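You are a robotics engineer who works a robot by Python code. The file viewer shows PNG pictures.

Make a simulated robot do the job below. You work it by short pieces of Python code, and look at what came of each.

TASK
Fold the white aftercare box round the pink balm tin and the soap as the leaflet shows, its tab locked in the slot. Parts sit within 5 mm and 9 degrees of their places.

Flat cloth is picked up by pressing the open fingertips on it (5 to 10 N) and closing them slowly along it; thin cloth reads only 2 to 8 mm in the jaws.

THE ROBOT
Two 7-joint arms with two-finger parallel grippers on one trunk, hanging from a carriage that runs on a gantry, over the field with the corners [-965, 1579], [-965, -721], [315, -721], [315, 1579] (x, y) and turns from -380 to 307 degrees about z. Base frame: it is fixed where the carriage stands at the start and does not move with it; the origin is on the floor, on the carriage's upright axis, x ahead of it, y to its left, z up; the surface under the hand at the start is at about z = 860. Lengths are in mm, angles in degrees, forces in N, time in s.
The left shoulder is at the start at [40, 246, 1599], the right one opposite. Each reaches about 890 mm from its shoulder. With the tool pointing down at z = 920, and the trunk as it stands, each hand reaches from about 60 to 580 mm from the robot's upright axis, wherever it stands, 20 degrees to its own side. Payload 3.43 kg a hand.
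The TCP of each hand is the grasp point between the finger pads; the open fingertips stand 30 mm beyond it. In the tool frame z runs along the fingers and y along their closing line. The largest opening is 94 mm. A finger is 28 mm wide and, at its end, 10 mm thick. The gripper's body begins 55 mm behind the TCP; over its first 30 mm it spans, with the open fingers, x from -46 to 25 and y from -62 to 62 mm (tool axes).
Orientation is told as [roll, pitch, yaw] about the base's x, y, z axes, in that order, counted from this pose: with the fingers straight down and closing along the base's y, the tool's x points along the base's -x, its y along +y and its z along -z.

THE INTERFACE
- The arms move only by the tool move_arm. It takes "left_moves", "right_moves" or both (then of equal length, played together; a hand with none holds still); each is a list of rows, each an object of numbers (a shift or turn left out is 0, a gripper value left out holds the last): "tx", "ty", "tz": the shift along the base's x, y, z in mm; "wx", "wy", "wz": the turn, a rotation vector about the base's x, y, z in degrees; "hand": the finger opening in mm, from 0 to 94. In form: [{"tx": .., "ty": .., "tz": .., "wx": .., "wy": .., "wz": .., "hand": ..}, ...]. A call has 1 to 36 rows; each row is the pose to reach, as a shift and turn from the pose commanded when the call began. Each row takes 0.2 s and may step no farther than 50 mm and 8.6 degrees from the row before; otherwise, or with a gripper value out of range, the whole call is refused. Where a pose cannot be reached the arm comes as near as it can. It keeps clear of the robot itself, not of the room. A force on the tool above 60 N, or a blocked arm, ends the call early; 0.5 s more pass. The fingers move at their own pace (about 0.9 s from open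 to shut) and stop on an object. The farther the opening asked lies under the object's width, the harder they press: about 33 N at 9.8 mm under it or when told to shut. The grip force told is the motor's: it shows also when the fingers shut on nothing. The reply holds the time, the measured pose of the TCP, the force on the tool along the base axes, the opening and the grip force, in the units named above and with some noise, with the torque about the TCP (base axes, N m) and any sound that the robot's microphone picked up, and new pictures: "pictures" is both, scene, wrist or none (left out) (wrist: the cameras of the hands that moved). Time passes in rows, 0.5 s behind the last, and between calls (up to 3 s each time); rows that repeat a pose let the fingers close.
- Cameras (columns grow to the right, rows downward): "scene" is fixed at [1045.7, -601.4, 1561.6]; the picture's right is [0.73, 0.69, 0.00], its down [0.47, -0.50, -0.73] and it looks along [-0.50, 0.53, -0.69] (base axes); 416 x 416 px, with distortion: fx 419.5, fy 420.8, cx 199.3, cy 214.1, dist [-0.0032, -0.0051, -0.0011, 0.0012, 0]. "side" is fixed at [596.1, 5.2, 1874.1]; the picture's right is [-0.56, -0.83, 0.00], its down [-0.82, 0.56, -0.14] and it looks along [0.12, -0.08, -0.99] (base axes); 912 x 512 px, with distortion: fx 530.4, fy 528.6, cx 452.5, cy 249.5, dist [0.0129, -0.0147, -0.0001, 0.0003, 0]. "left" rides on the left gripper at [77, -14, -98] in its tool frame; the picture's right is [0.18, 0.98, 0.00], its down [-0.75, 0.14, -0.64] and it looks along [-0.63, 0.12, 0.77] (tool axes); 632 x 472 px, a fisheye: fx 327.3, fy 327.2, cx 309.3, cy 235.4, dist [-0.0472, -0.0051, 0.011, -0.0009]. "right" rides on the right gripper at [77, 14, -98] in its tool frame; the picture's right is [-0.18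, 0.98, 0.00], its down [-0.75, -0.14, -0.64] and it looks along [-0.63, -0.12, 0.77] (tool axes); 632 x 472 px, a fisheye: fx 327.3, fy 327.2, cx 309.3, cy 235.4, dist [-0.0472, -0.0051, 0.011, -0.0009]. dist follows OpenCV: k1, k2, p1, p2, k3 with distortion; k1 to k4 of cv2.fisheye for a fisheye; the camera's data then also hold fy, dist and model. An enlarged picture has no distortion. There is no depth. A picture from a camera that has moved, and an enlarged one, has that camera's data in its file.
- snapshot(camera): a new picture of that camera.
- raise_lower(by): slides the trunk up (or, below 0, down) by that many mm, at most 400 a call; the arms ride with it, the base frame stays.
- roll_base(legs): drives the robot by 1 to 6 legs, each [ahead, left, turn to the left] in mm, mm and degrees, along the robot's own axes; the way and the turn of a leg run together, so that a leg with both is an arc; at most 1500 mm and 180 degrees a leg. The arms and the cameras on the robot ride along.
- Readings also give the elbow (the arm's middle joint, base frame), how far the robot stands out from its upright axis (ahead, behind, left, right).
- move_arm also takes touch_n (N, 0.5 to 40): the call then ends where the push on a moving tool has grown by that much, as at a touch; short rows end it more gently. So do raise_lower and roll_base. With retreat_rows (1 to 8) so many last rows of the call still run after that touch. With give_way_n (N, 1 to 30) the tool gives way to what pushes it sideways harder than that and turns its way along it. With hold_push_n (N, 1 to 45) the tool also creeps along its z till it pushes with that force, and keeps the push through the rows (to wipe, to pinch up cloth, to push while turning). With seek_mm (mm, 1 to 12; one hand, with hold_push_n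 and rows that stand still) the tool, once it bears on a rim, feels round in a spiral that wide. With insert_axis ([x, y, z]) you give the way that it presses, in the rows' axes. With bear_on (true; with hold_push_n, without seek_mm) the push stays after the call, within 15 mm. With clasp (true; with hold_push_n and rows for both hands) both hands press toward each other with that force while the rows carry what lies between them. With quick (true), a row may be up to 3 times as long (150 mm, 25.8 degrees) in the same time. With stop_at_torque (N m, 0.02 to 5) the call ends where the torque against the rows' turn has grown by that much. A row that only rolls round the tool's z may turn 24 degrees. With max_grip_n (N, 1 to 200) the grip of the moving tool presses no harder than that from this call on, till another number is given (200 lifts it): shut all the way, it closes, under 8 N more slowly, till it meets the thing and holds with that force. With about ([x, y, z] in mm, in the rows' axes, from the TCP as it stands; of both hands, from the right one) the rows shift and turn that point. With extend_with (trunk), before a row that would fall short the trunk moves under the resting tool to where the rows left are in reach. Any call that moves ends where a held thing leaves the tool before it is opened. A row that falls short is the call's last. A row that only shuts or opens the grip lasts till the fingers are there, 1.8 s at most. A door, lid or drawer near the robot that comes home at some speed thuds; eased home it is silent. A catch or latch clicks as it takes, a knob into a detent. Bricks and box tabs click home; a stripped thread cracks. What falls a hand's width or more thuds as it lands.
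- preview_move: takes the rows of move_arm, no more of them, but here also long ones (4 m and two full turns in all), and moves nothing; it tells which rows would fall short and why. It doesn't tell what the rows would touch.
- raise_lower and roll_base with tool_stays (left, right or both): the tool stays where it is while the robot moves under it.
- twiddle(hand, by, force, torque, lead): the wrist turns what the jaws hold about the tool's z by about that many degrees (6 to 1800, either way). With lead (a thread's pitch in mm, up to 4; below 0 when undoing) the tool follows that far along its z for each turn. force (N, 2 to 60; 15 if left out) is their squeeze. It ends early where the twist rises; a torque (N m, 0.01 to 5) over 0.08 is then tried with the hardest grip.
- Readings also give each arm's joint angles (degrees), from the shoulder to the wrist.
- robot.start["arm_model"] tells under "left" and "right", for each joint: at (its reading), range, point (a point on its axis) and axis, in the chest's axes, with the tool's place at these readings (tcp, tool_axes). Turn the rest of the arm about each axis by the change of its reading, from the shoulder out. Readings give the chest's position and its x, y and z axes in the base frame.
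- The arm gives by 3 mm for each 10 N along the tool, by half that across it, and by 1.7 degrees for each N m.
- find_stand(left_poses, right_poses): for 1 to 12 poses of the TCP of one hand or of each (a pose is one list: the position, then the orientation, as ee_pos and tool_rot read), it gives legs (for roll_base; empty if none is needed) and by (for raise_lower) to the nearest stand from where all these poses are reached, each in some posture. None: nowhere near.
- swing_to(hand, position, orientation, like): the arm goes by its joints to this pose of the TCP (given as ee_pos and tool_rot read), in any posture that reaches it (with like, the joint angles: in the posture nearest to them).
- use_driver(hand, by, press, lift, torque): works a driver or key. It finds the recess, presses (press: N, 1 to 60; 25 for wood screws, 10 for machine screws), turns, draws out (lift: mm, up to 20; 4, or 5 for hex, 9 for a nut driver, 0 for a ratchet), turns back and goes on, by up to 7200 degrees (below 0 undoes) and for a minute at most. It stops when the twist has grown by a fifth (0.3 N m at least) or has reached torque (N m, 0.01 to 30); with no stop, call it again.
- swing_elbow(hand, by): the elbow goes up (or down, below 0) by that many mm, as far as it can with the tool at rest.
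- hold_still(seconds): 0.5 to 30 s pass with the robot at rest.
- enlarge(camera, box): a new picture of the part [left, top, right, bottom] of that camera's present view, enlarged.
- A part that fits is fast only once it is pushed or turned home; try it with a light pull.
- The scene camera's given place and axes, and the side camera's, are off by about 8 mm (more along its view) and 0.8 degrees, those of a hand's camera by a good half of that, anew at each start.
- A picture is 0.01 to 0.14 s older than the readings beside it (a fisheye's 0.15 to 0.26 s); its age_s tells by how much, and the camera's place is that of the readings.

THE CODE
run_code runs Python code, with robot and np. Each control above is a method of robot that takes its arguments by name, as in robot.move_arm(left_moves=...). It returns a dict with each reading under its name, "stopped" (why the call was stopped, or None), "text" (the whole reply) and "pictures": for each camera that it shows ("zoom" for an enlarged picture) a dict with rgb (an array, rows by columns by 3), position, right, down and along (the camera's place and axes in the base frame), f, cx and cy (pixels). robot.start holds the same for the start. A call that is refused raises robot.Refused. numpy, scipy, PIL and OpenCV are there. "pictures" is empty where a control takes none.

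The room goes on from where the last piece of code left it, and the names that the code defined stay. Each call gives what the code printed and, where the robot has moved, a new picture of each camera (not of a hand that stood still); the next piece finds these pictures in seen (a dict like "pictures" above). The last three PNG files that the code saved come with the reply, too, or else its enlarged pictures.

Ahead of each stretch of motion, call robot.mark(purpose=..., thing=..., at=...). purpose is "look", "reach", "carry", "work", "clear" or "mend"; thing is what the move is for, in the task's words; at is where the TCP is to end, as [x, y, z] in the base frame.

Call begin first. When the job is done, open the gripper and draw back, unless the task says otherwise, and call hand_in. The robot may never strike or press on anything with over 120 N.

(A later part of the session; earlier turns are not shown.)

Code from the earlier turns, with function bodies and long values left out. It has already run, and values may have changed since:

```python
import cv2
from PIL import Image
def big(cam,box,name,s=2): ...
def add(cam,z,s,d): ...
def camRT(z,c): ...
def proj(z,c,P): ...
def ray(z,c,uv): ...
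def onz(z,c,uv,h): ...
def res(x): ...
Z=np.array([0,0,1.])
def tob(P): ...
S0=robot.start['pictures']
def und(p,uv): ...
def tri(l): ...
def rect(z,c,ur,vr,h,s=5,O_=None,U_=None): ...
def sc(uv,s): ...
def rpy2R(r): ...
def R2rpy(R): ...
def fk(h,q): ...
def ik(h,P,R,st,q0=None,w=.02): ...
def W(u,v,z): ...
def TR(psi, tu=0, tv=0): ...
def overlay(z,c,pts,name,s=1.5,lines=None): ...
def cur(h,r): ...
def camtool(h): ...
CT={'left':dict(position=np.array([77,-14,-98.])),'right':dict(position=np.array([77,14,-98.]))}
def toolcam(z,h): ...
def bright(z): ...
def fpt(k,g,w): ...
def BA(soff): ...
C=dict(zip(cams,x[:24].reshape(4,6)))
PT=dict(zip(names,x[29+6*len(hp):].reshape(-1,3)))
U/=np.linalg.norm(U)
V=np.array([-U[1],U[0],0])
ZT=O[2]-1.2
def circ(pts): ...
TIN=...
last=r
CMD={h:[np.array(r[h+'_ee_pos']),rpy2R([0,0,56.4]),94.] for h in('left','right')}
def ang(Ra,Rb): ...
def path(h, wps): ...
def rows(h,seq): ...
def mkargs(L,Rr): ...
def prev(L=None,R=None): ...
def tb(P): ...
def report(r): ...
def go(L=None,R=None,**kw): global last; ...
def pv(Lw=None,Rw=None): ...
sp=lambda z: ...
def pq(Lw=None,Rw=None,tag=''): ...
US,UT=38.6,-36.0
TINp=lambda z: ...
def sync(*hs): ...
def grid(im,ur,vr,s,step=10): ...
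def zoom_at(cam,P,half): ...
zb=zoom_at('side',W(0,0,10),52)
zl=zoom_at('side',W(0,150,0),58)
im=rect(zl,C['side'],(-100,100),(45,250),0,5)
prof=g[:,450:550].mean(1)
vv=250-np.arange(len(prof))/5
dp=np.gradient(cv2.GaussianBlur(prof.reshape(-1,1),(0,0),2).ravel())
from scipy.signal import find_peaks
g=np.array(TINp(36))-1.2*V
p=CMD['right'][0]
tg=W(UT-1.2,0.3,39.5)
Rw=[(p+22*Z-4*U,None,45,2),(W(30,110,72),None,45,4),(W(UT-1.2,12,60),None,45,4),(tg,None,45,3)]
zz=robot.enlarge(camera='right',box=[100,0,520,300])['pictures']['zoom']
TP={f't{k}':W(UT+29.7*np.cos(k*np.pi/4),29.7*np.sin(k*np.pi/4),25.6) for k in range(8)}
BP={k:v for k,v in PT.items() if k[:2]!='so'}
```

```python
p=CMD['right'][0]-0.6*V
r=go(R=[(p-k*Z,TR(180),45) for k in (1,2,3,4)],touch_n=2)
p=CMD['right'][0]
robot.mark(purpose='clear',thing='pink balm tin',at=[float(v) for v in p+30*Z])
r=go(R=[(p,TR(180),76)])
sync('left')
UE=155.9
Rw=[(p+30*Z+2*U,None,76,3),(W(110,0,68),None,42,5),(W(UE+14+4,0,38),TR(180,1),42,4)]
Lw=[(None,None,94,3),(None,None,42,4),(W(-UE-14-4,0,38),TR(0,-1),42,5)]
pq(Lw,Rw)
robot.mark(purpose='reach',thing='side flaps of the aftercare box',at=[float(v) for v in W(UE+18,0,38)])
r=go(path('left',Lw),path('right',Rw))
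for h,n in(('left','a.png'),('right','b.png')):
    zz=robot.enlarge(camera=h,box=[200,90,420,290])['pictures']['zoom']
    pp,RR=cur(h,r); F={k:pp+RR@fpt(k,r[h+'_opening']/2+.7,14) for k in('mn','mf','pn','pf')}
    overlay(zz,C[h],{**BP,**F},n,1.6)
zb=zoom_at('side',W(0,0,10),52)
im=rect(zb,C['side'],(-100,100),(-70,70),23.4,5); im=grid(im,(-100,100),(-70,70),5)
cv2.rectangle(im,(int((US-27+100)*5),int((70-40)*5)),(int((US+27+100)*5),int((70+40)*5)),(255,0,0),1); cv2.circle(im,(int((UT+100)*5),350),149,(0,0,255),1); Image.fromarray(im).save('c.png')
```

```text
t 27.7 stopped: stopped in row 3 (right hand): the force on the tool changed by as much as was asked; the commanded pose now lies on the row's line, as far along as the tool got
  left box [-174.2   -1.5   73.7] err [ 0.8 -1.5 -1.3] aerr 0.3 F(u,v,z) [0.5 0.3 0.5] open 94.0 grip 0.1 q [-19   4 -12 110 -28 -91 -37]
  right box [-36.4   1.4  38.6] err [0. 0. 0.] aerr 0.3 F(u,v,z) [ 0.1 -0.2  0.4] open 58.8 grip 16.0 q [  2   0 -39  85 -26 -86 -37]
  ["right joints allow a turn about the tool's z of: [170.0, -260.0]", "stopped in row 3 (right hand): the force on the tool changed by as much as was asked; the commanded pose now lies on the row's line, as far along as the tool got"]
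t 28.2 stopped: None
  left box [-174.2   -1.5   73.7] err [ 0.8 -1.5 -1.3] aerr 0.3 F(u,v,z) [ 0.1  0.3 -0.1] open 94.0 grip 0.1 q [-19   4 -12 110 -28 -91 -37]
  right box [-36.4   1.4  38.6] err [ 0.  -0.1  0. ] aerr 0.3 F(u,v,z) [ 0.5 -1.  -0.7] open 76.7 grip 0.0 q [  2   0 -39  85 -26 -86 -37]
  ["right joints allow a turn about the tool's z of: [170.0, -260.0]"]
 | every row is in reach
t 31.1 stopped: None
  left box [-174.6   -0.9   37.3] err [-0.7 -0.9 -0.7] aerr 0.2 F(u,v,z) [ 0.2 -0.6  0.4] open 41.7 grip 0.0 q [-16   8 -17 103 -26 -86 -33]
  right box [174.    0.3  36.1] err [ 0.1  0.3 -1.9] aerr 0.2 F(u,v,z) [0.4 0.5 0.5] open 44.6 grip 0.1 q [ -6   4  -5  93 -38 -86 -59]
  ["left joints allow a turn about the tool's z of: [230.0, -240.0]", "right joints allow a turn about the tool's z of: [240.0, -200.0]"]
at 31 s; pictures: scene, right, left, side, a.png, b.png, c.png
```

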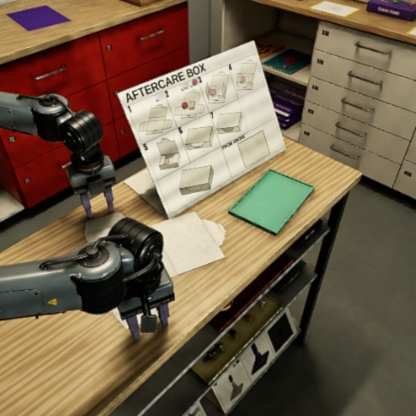

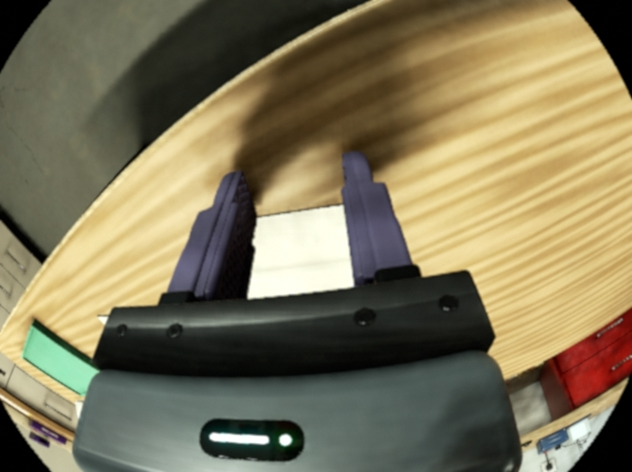

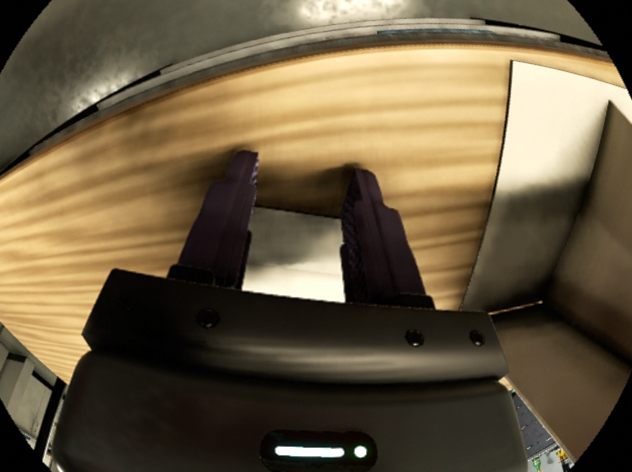

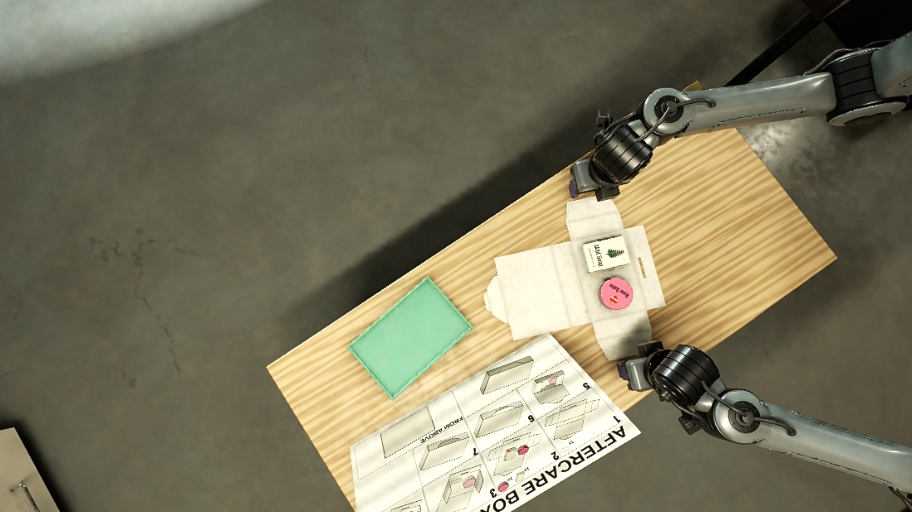

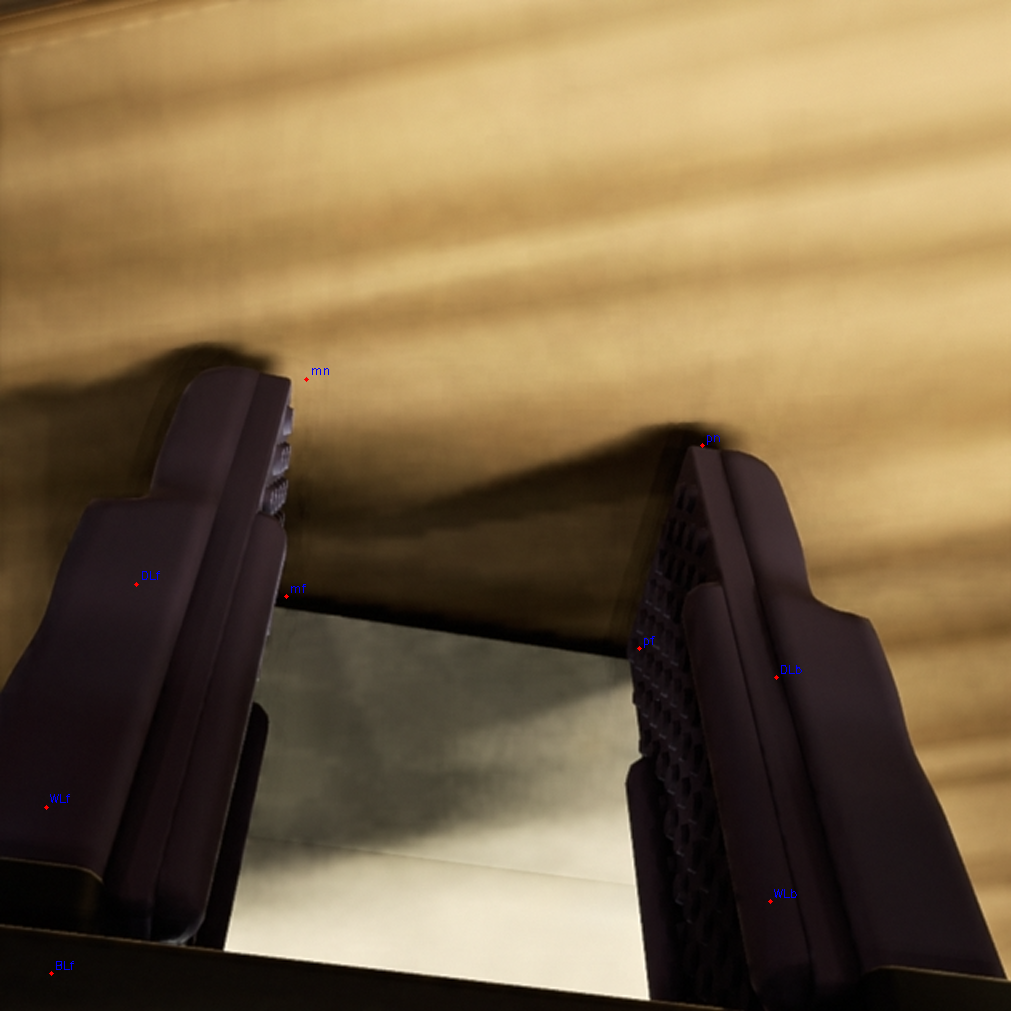

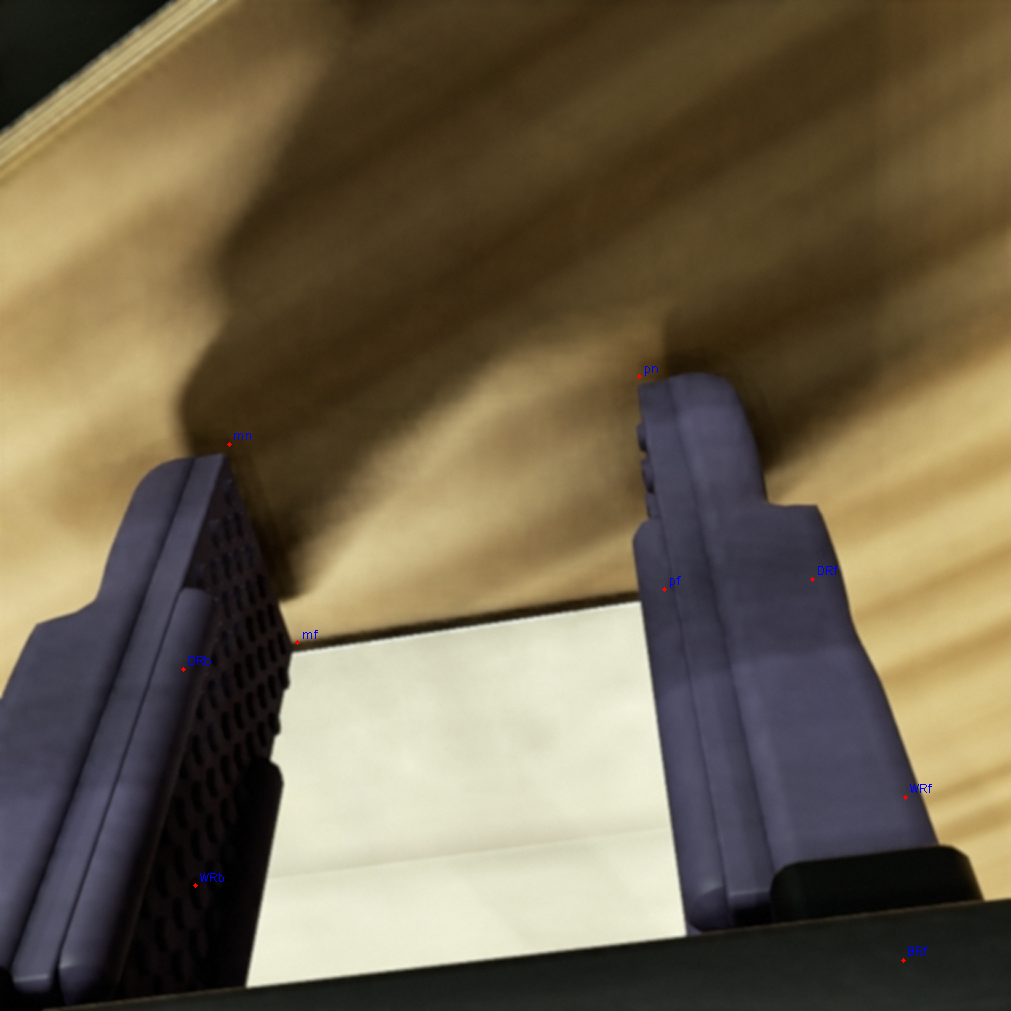

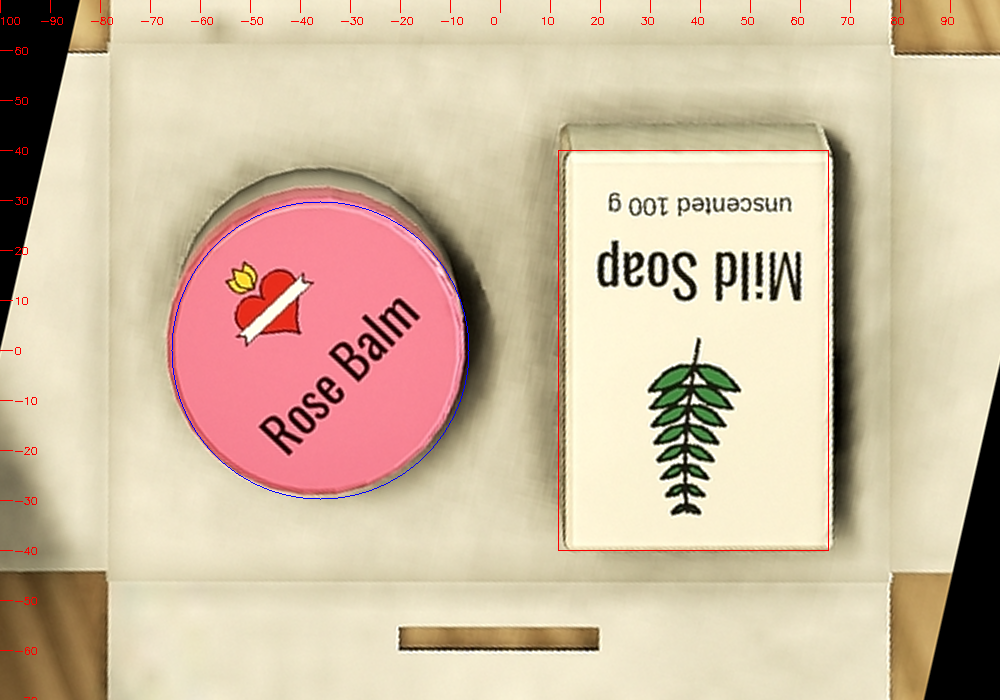

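```python
def tcp_from_cam(z,h):
    Rc=np.array([z['right'],z['down'],z['along']]); Rt=np.array([CT[h]['right'],CT[h]['down'],CT[h]['along']])
    R=Rc.T@Rt; return np.array(z['position'])-R@CT[h]['position'],R
ZZ={}
for h in('left','right'):
    print(h,'reading',tb(last[h+'_ee_pos']),'cmd',tb(CMD[h][0]),'seen',tb(tcp_from_cam(seen[h],h)[0]))
    for i in range(2):
        z=robot.enlarge(camera=h,box=[200,90,420,290])['pictures']['zoom']; print('   zoom',tb(tcp_from_cam(z,h)[0]),R2rpy(tcp_from_cam(z,h)[1]),last[h+'_tool_rot'])
    ZZ[h]=z
def tool_on(h,z,uv,s,zt):
    # point in the tool frame where the pixel's ray meets the plane tool z = zt
    t,d=ray(toolcam(z,h),C[h],sc(uv,s)); return t+d*(zt-t[2])/d[2]
for zt in (35,36,37):
    print(zt,'L',tool_on('left',ZZ['left'],(290,609),1.6,zt),tool_on('left',ZZ['left'],(620,658),1.6,zt),tool_on('left',ZZ['left'],(440,863),1.6,zt),' R',tool_on('right',ZZ['right'],(300,651),1.6,zt),tool_on('right',ZZ['right'],(635,602),1.6,zt),tool_on('right',ZZ['right'],(470,853),1.6,zt))
print(tool_on('left',ZZ['left'],(291,378),1.6,30),tool_on('left',ZZ['left'],(690,446),1.6,30),tool_on('left',ZZ['left'],(628,650),1.6,30))
print(tool_on('right',ZZ['right'],(225,453),1.6,30),tool_on('right',ZZ['right'],(638,385),1.6,30),tool_on('right',ZZ['right'],(293,650),1.6,30))
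```

```text
left reading [-174.6   -0.9   37.3] cmd [-173.9    0.    38. ] seen [-174.6   -2.3   38.4]
   zoom [-174.6   -2.3   38.4] [ -0.1   1.4 -21.4] [0.1, 1.2, -21.3]
   zoom [-174.6   -2.3   38.4] [ -0.1   1.4 -21.4] [0.1, 1.2, -21.3]
right reading [174.    0.3  36.1] cmd [173.9  -0.   38. ] seen [173.7   0.5  37.9]
   zoom [173.7   0.5  37.9] [ -0.    0.8 158.7] [-0.1, 0.8, 158.5]
   zoom [173.7   0.5  37.9] [ -0.    0.8 158.7] [-0.1, 0.8, 158.5]
35 L [-18.8 -19.6  35. ] [-18.9  22.2  35. ] [-59.9   5.4  35. ]  R [-17.3 -23.9  35. ] [-17.3  19.4  35. ] [-57.6  -9.6  35. ]
36 L [-19.5 -19.7  36. ] [-19.6  22.5  36. ] [-60.9   5.6  36. ]  R [-18.  -24.2  36. ] [-18.1  19.4  36. ] [-58.6  -9.8  36. ]
37 L [-20.3 -19.7  37. ] [-20.3  22.7  37. ] [-61.9   5.7  37. ]  R [-18.7 -24.6  37. ] [-18.8  19.4  37. ] [-59.6 -10.   37. ]
[ 14.2 -21.6  30. ] [14.1 21.5 30. ] [-13.9  21.6  30. ]
[ 14.2 -22.9  30. ] [14.1 23.  30. ] [-13.4 -23.1  30. ]
at 31 s; pictures: 111_zoom.png, 112_zoom.png, 113_zoom.png
```

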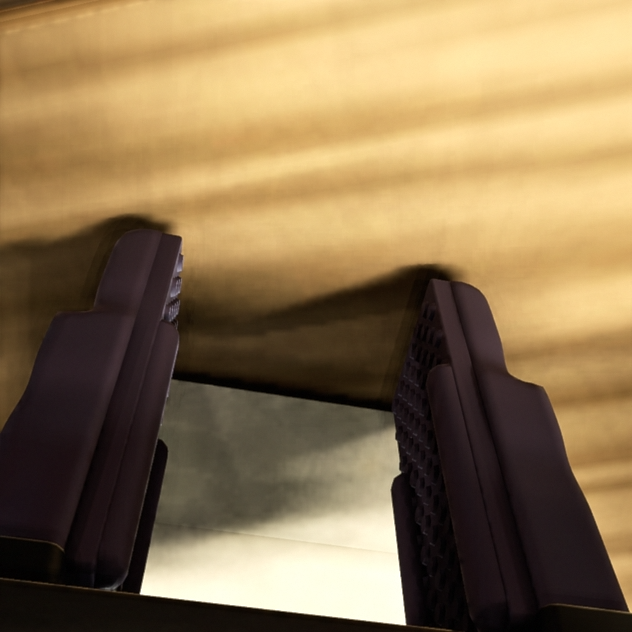

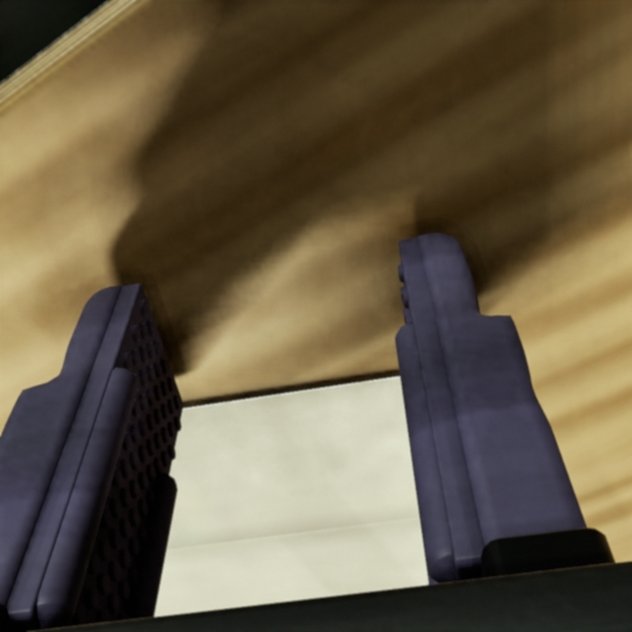

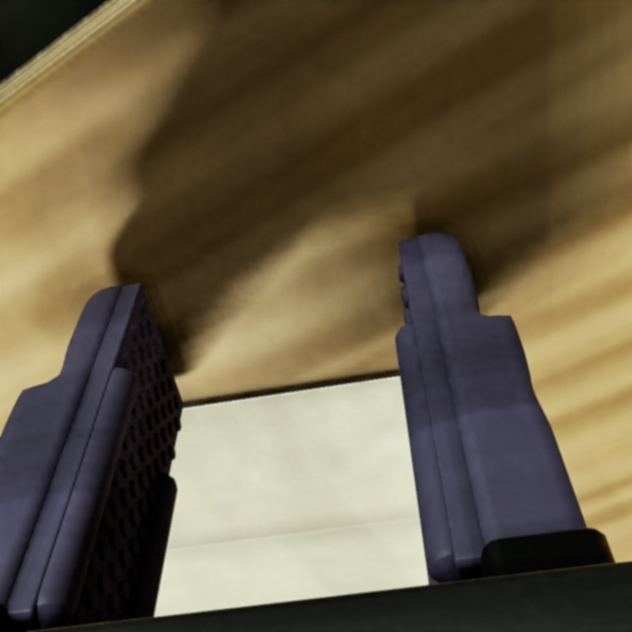

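```python
pl,pr=CMD['left'][0].copy(),CMD['right'][0].copy()
L=[(pl+U*k,TR(0,-1),42) for k in (1,2,2.5,2.5,2.5)]; R=[(pr-U*k,TR(180,1),42) for k in (.5,1,1.5,1.5,1.5)]
r=go(L,R,hold_push_n=2.5)
for h,n in(('left','a.png'),('right','b.png')):
    ZZ[h]=robot.enlarge(camera=h,box=[230,140,380,260])['pictures']['zoom']
    overlay(bright(toolcam(ZZ[h],h)),C[h],{k:fpt(k,r[h+'_opening']/2+.7,14) for k in('mn','mf','pn','pf')}|{f'{x}':np.array([-x,0,28.4]) for x in (14,16,18,20)},n,1.6)
    print(tb(tcp_from_cam(ZZ[h],h)[0]))
```

```text
t 33.0 stopped: None
  left box [-172.4    0.7   33.6] err [0. 0. 0.] aerr 0.2 F(u,v,z) [-0.4  0.7  0.2] open 41.7 grip 0.1 q [-16   9 -18 102 -26 -85 -33]
  right box [172.   -1.6  33.6] err [0. 0. 0.] aerr 0.2 F(u,v,z) [ 1.  -0.3 -0.8] open 42.7 grip 0.0 q [ -6   5  -6  93 -37 -85 -58]
  ["left joints allow a turn about the tool's z of: [260.0, -230.0]", "right joints allow a turn about the tool's z of: [230.0, -200.0]"]
[-171.1   -1.4   33.4]
[171.   -2.4  31.8]
at 33 s; pictures: scene, right, left, side, a.png, b.png
```

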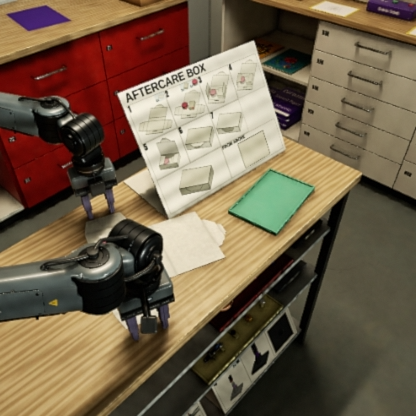

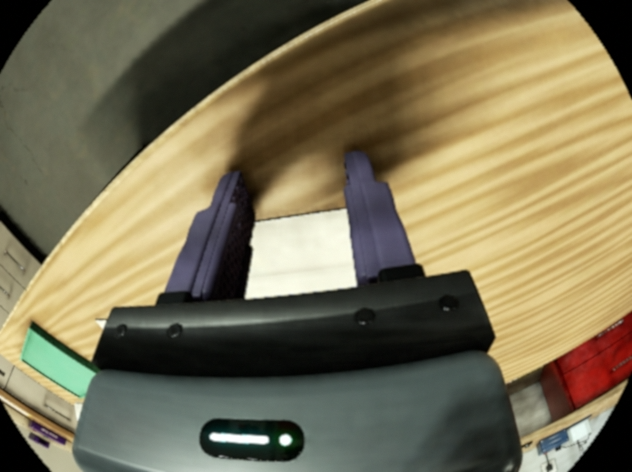

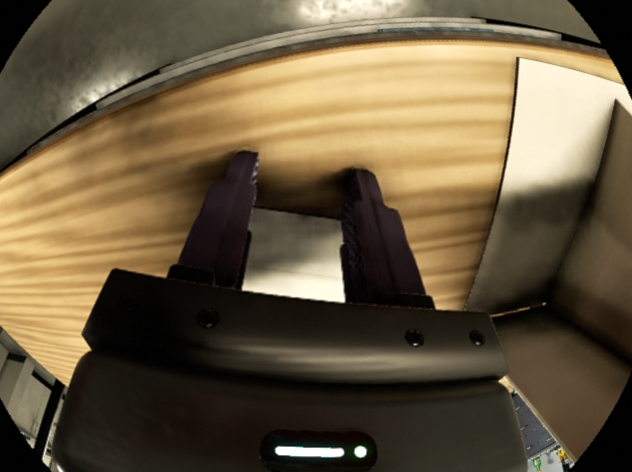

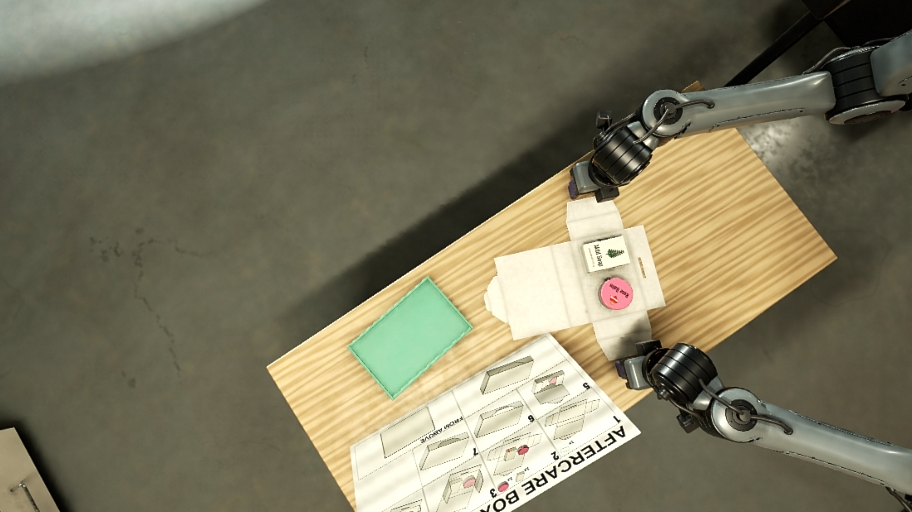

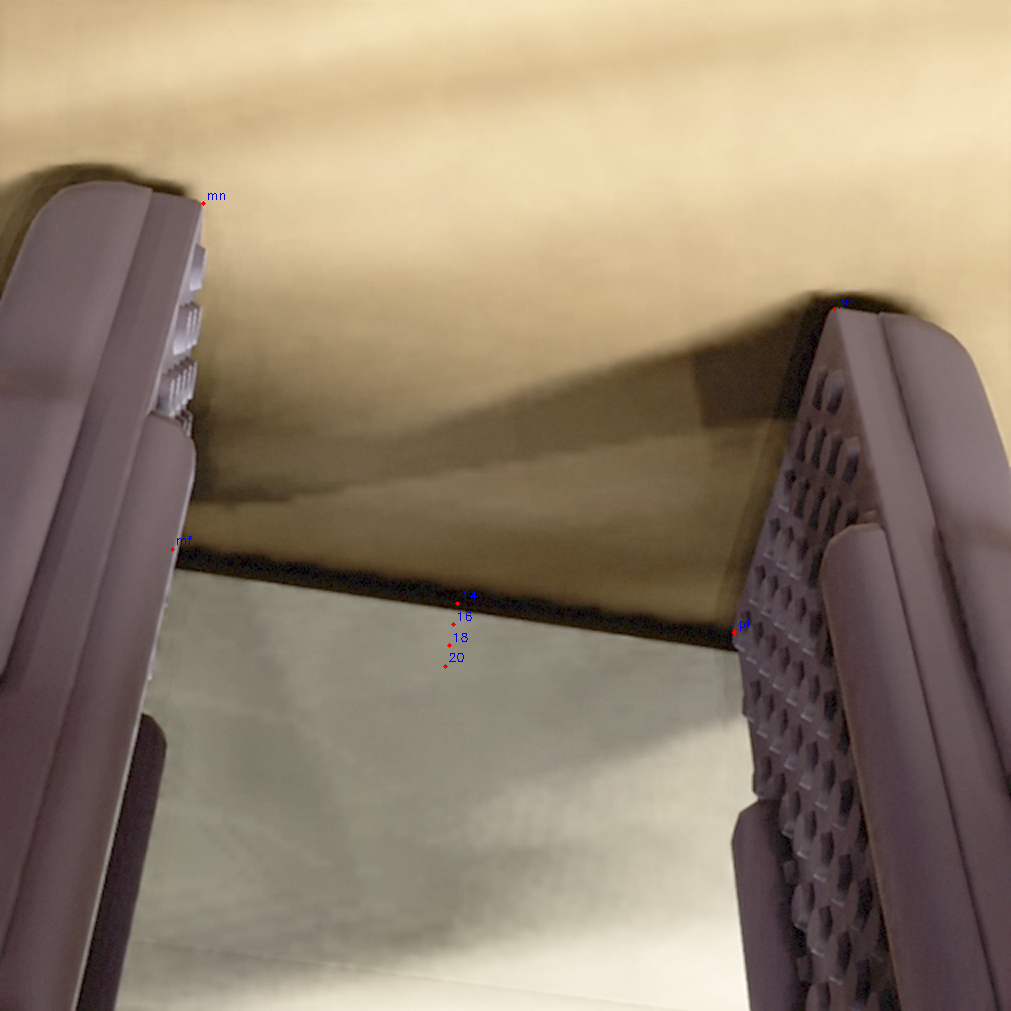

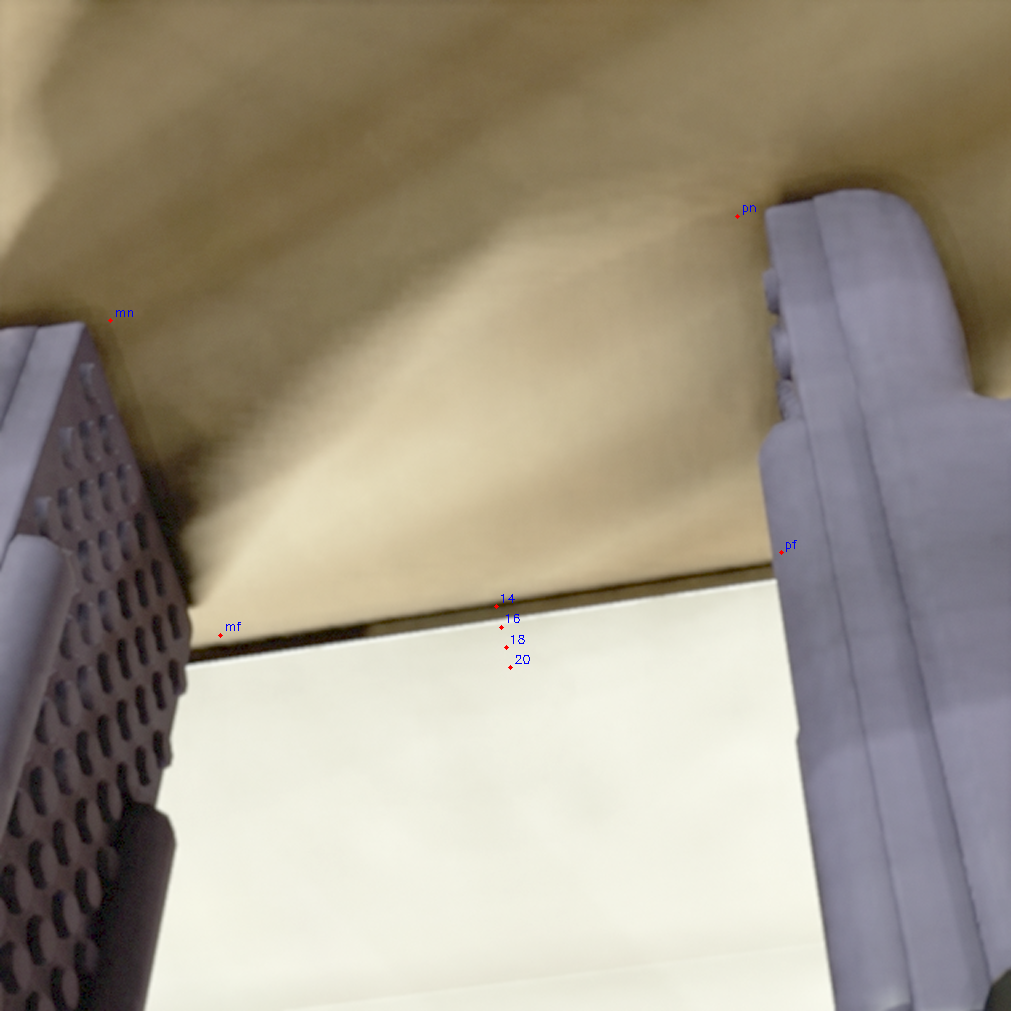

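```python
CMD['left'][0]=W(-171.4,0,33.5); CMD['right'][0]=W(172.4,0,33)
def down(hs,d=6,n=2.5,step=1):
    a={h:[(CMD[h][0]-k*Z,CMD[h][1],CMD[h][2]) for k in np.arange(step,d+.01,step)] for h in hs}
    old={h:CMD[h][0].copy() for h in hs}
    r=go(a.get('left'),a.get('right'),touch_n=n)
    for h in hs:
        CMD[h][0]=np.array([old[h][0],old[h][1],CMD[h][0][2]])
    return r
robot.mark(purpose='reach',thing='side flaps of the aftercare box',at=[float(v) for v in W(172,0,30)])
r=down(['left','right'])
```

```text
t 34.4 stopped: stopped in row 5 (right hand): the force on the tool changed by as much as was asked; the commanded pose now lies on the row's line, as far along as the tool got
  left box [-172.4   -0.5   30.8] err [0. 0. 0.] aerr 0.2 F(u,v,z) [ 0.1 -0.8  0.4] open 41.7 grip 0.0 q [-15   9 -18 102 -26 -84 -32]
  right box [173.2  -0.6  30.9] err [0. 0. 0.] aerr 0.2 F(u,v,z) [0.1 0.3 0.7] open 42.7 grip 0.0 q [ -6   5  -6  92 -37 -85 -58]
  ["left joints allow a turn about the tool's z of: [260.0, -220.0]", "right joints allow a turn about the tool's z of: [230.0, -200.0]", "stopped in row 5 (right hand): the force on the tool changed by as much as was asked; the commanded pose now lies on the row's line, as far along as the tool got"]
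at 34 s; pictures: scene, side
```

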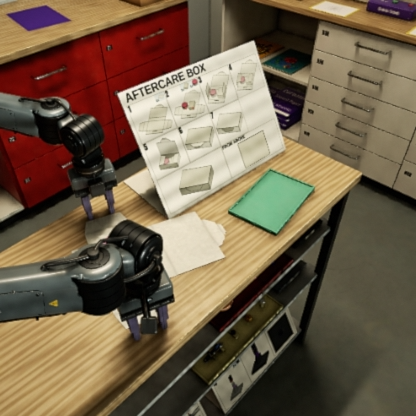

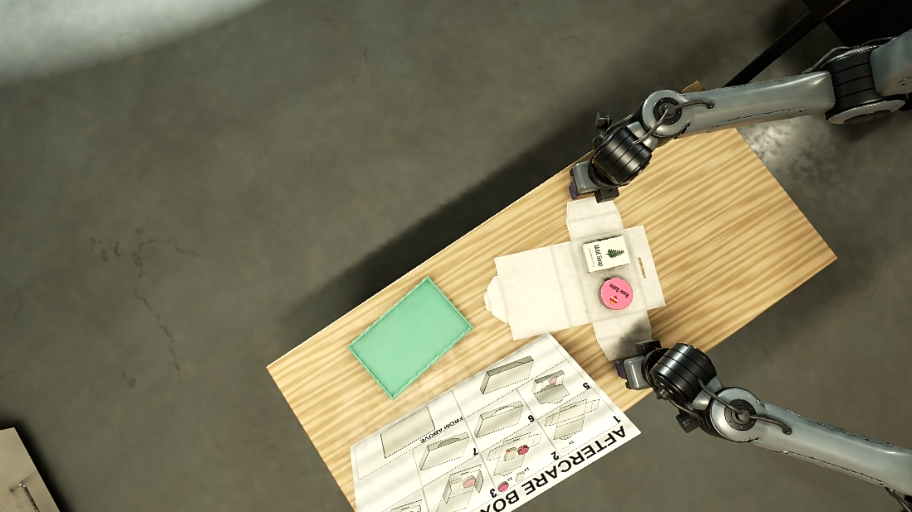

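```python
def edgeview(h,n,box=[230,140,380,260],s=1.6,zc=28.4):
    ZZ[h]=robot.enlarge(camera=h,box=box)['pictures']['zoom']
    overlay(bright(toolcam(ZZ[h],h)),C[h],{k:fpt(k,last[h+'_opening']/2+.7,14) for k in('mn','mf','pn','pf')}|{f'{x}':np.array([-x,0,zc]) for x in (14,16,18,20)},n,s)
    print(h,tb(tcp_from_cam(ZZ[h],h)[0]))
edgeview('left','a.png'); edgeview('right','b.png')
```

```text
left [-172.1   -1.5   30.9]
right [172.6  -1.3  30.7]
at 34 s; pictures: a.png, b.png
```

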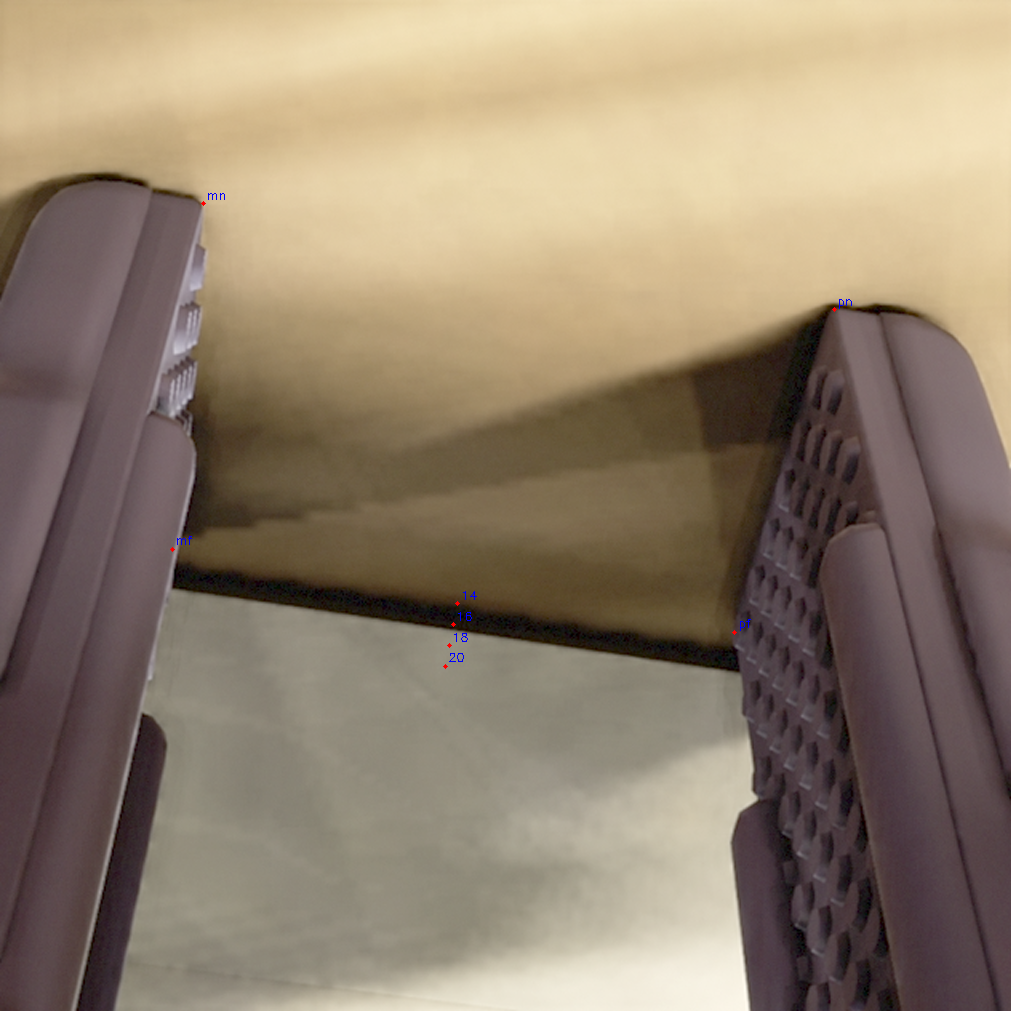

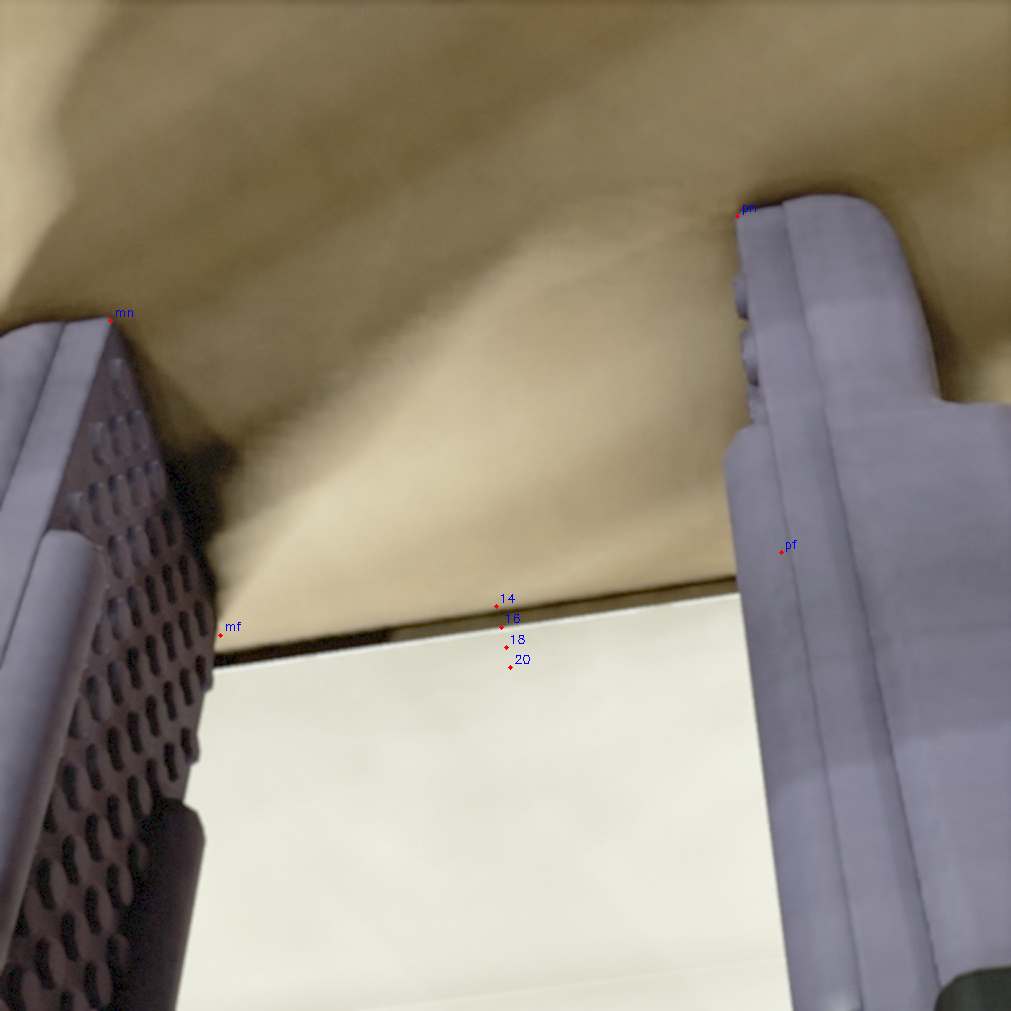

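```python
pl,pr=CMD['left'][0].copy(),CMD['right'][0].copy()
robot.mark(purpose='work',thing='side flaps of the aftercare box',at=[float(v) for v in pr-2.6*U])
L=[(pl+U*a-Z*b,TR(0,-1),42) for a,b in ((1,1.1),(2.2,1.1),(3.2,1.1),(3.2,1.1),(3.2,1.1))]; R=[(pr-U*a-Z*b,TR(180,1),42) for a,b in ((.8,.5),(1.8,.5),(2.6,.5),(2.6,.5),(2.6,.5))]
r=go(L,R)
edgeview('left','a.png',zc=28); edgeview('right','b.png',zc=28)
```

```text
t 35.5 stopped: None
  left box [-170.     0.3   32.4] err [-1.8  0.3  2.7] aerr 0.3 F(u,v,z) [-2.4 -0.2  3.9] open 41.6 grip 0.0 q [-15   9 -18 102 -26 -85 -32]
  right box [171.2  -1.4  30.5] err [ 1.4 -1.4  0.1] aerr 0.2 F(u,v,z) [-0.1 -0.2  1.2] open 42.7 grip 0.1 q [ -6   5  -7  92 -37 -85 -58]
  ["left joints allow a turn about the tool's z of: [260.0, -220.0]", "right joints allow a turn about the tool's z of: [220.0, -230.0]"]
left [-170.8   -2.2   31.6]
right [170.   -0.6  30.2]
at 36 s; pictures: scene, side, a.png, b.png
```

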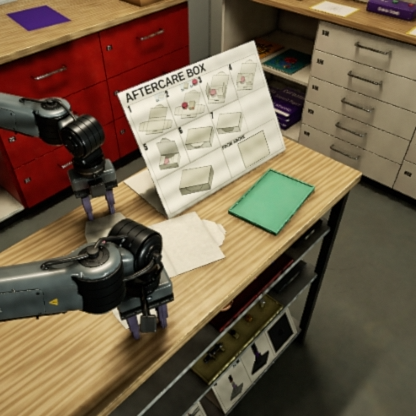

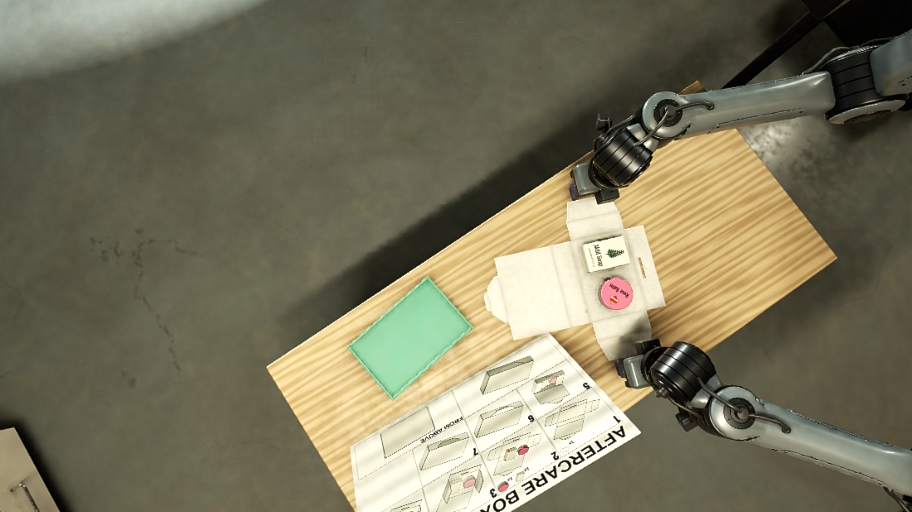

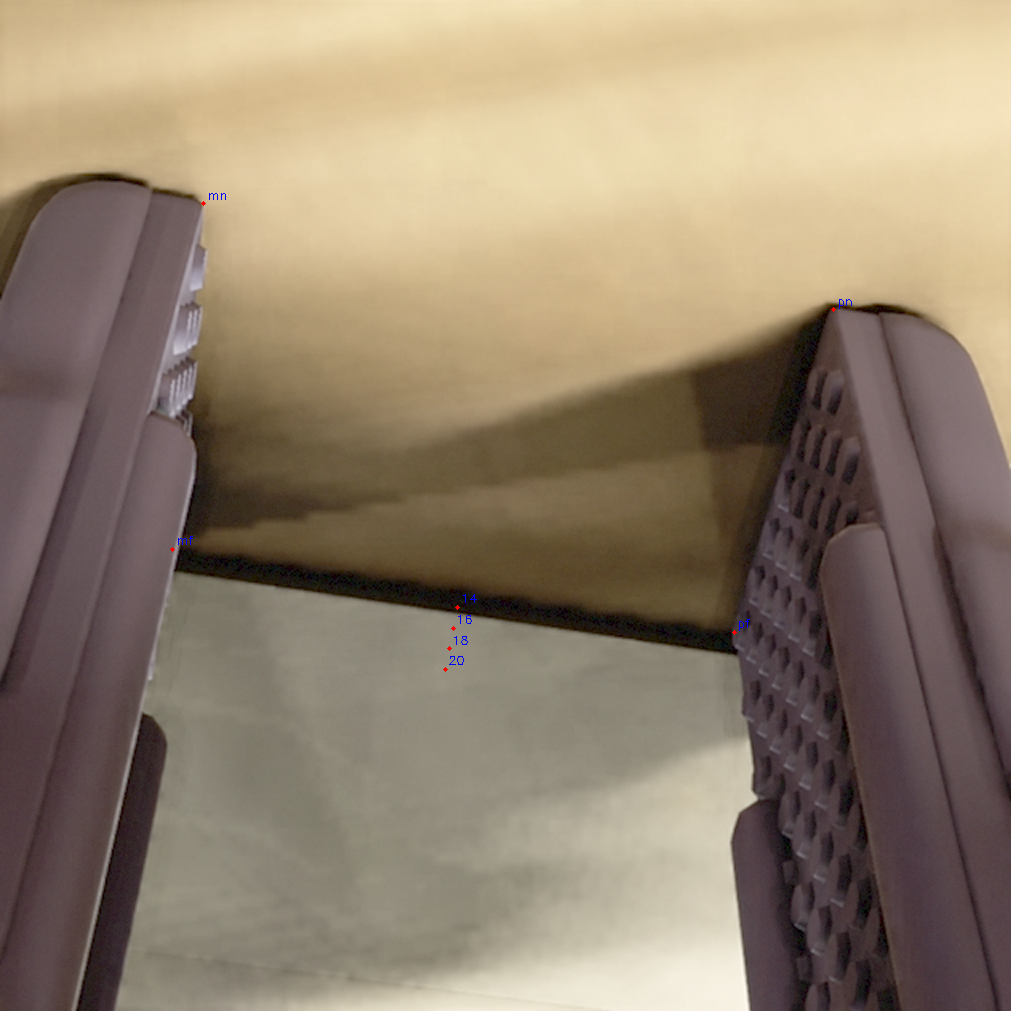

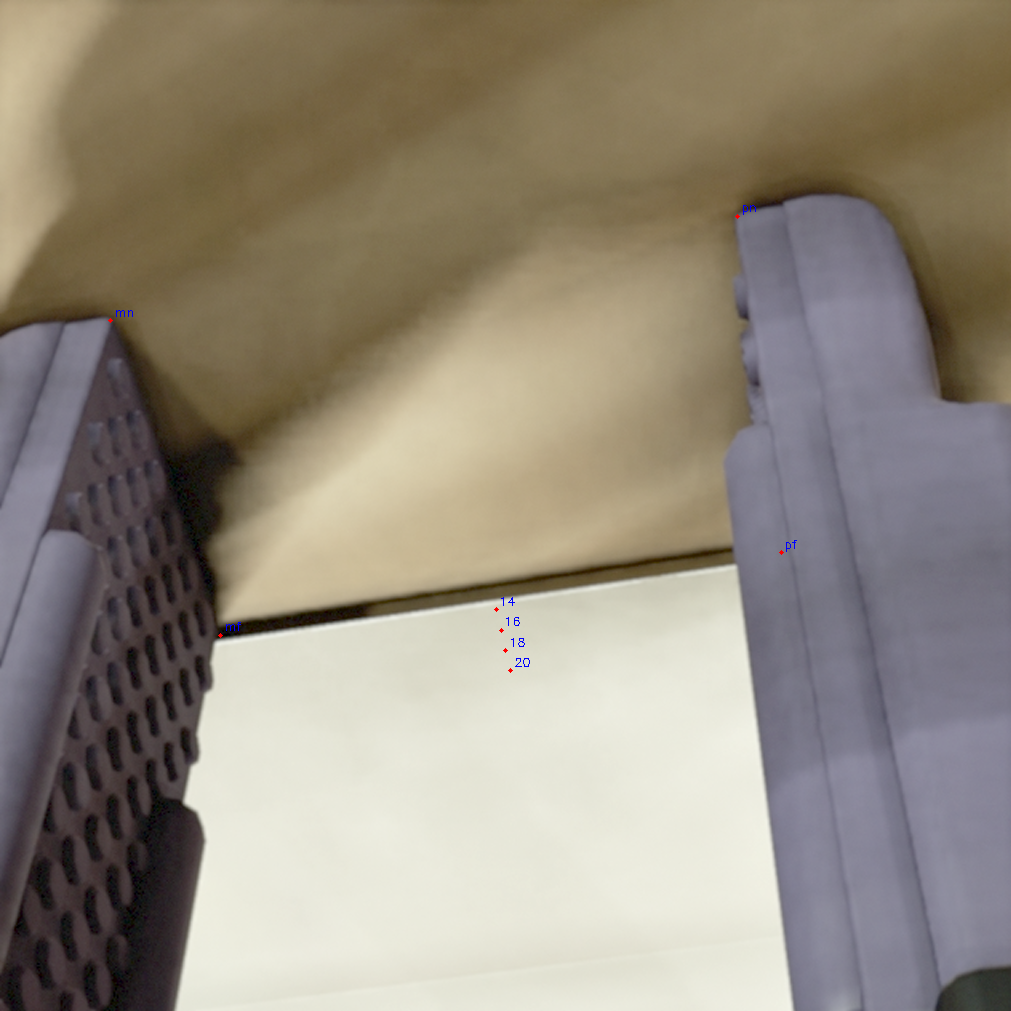

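```python
def view(cam,P,half,name,s=2,pts=None):
    z=zoom_at(cam,P,half); overlay(z,C[cam],pts or {},name,s); return z
z=view('scene',W(170,0,8),26,'a.png',2.2,BP); z=view('scene',W(-160,0,8),26,'b.png',2.2,BP); z=view('side',W(0,0,0),90,'c.png',1.5,BP)
```

```text
at 36 s; pictures: a.png, b.png, c.png
```

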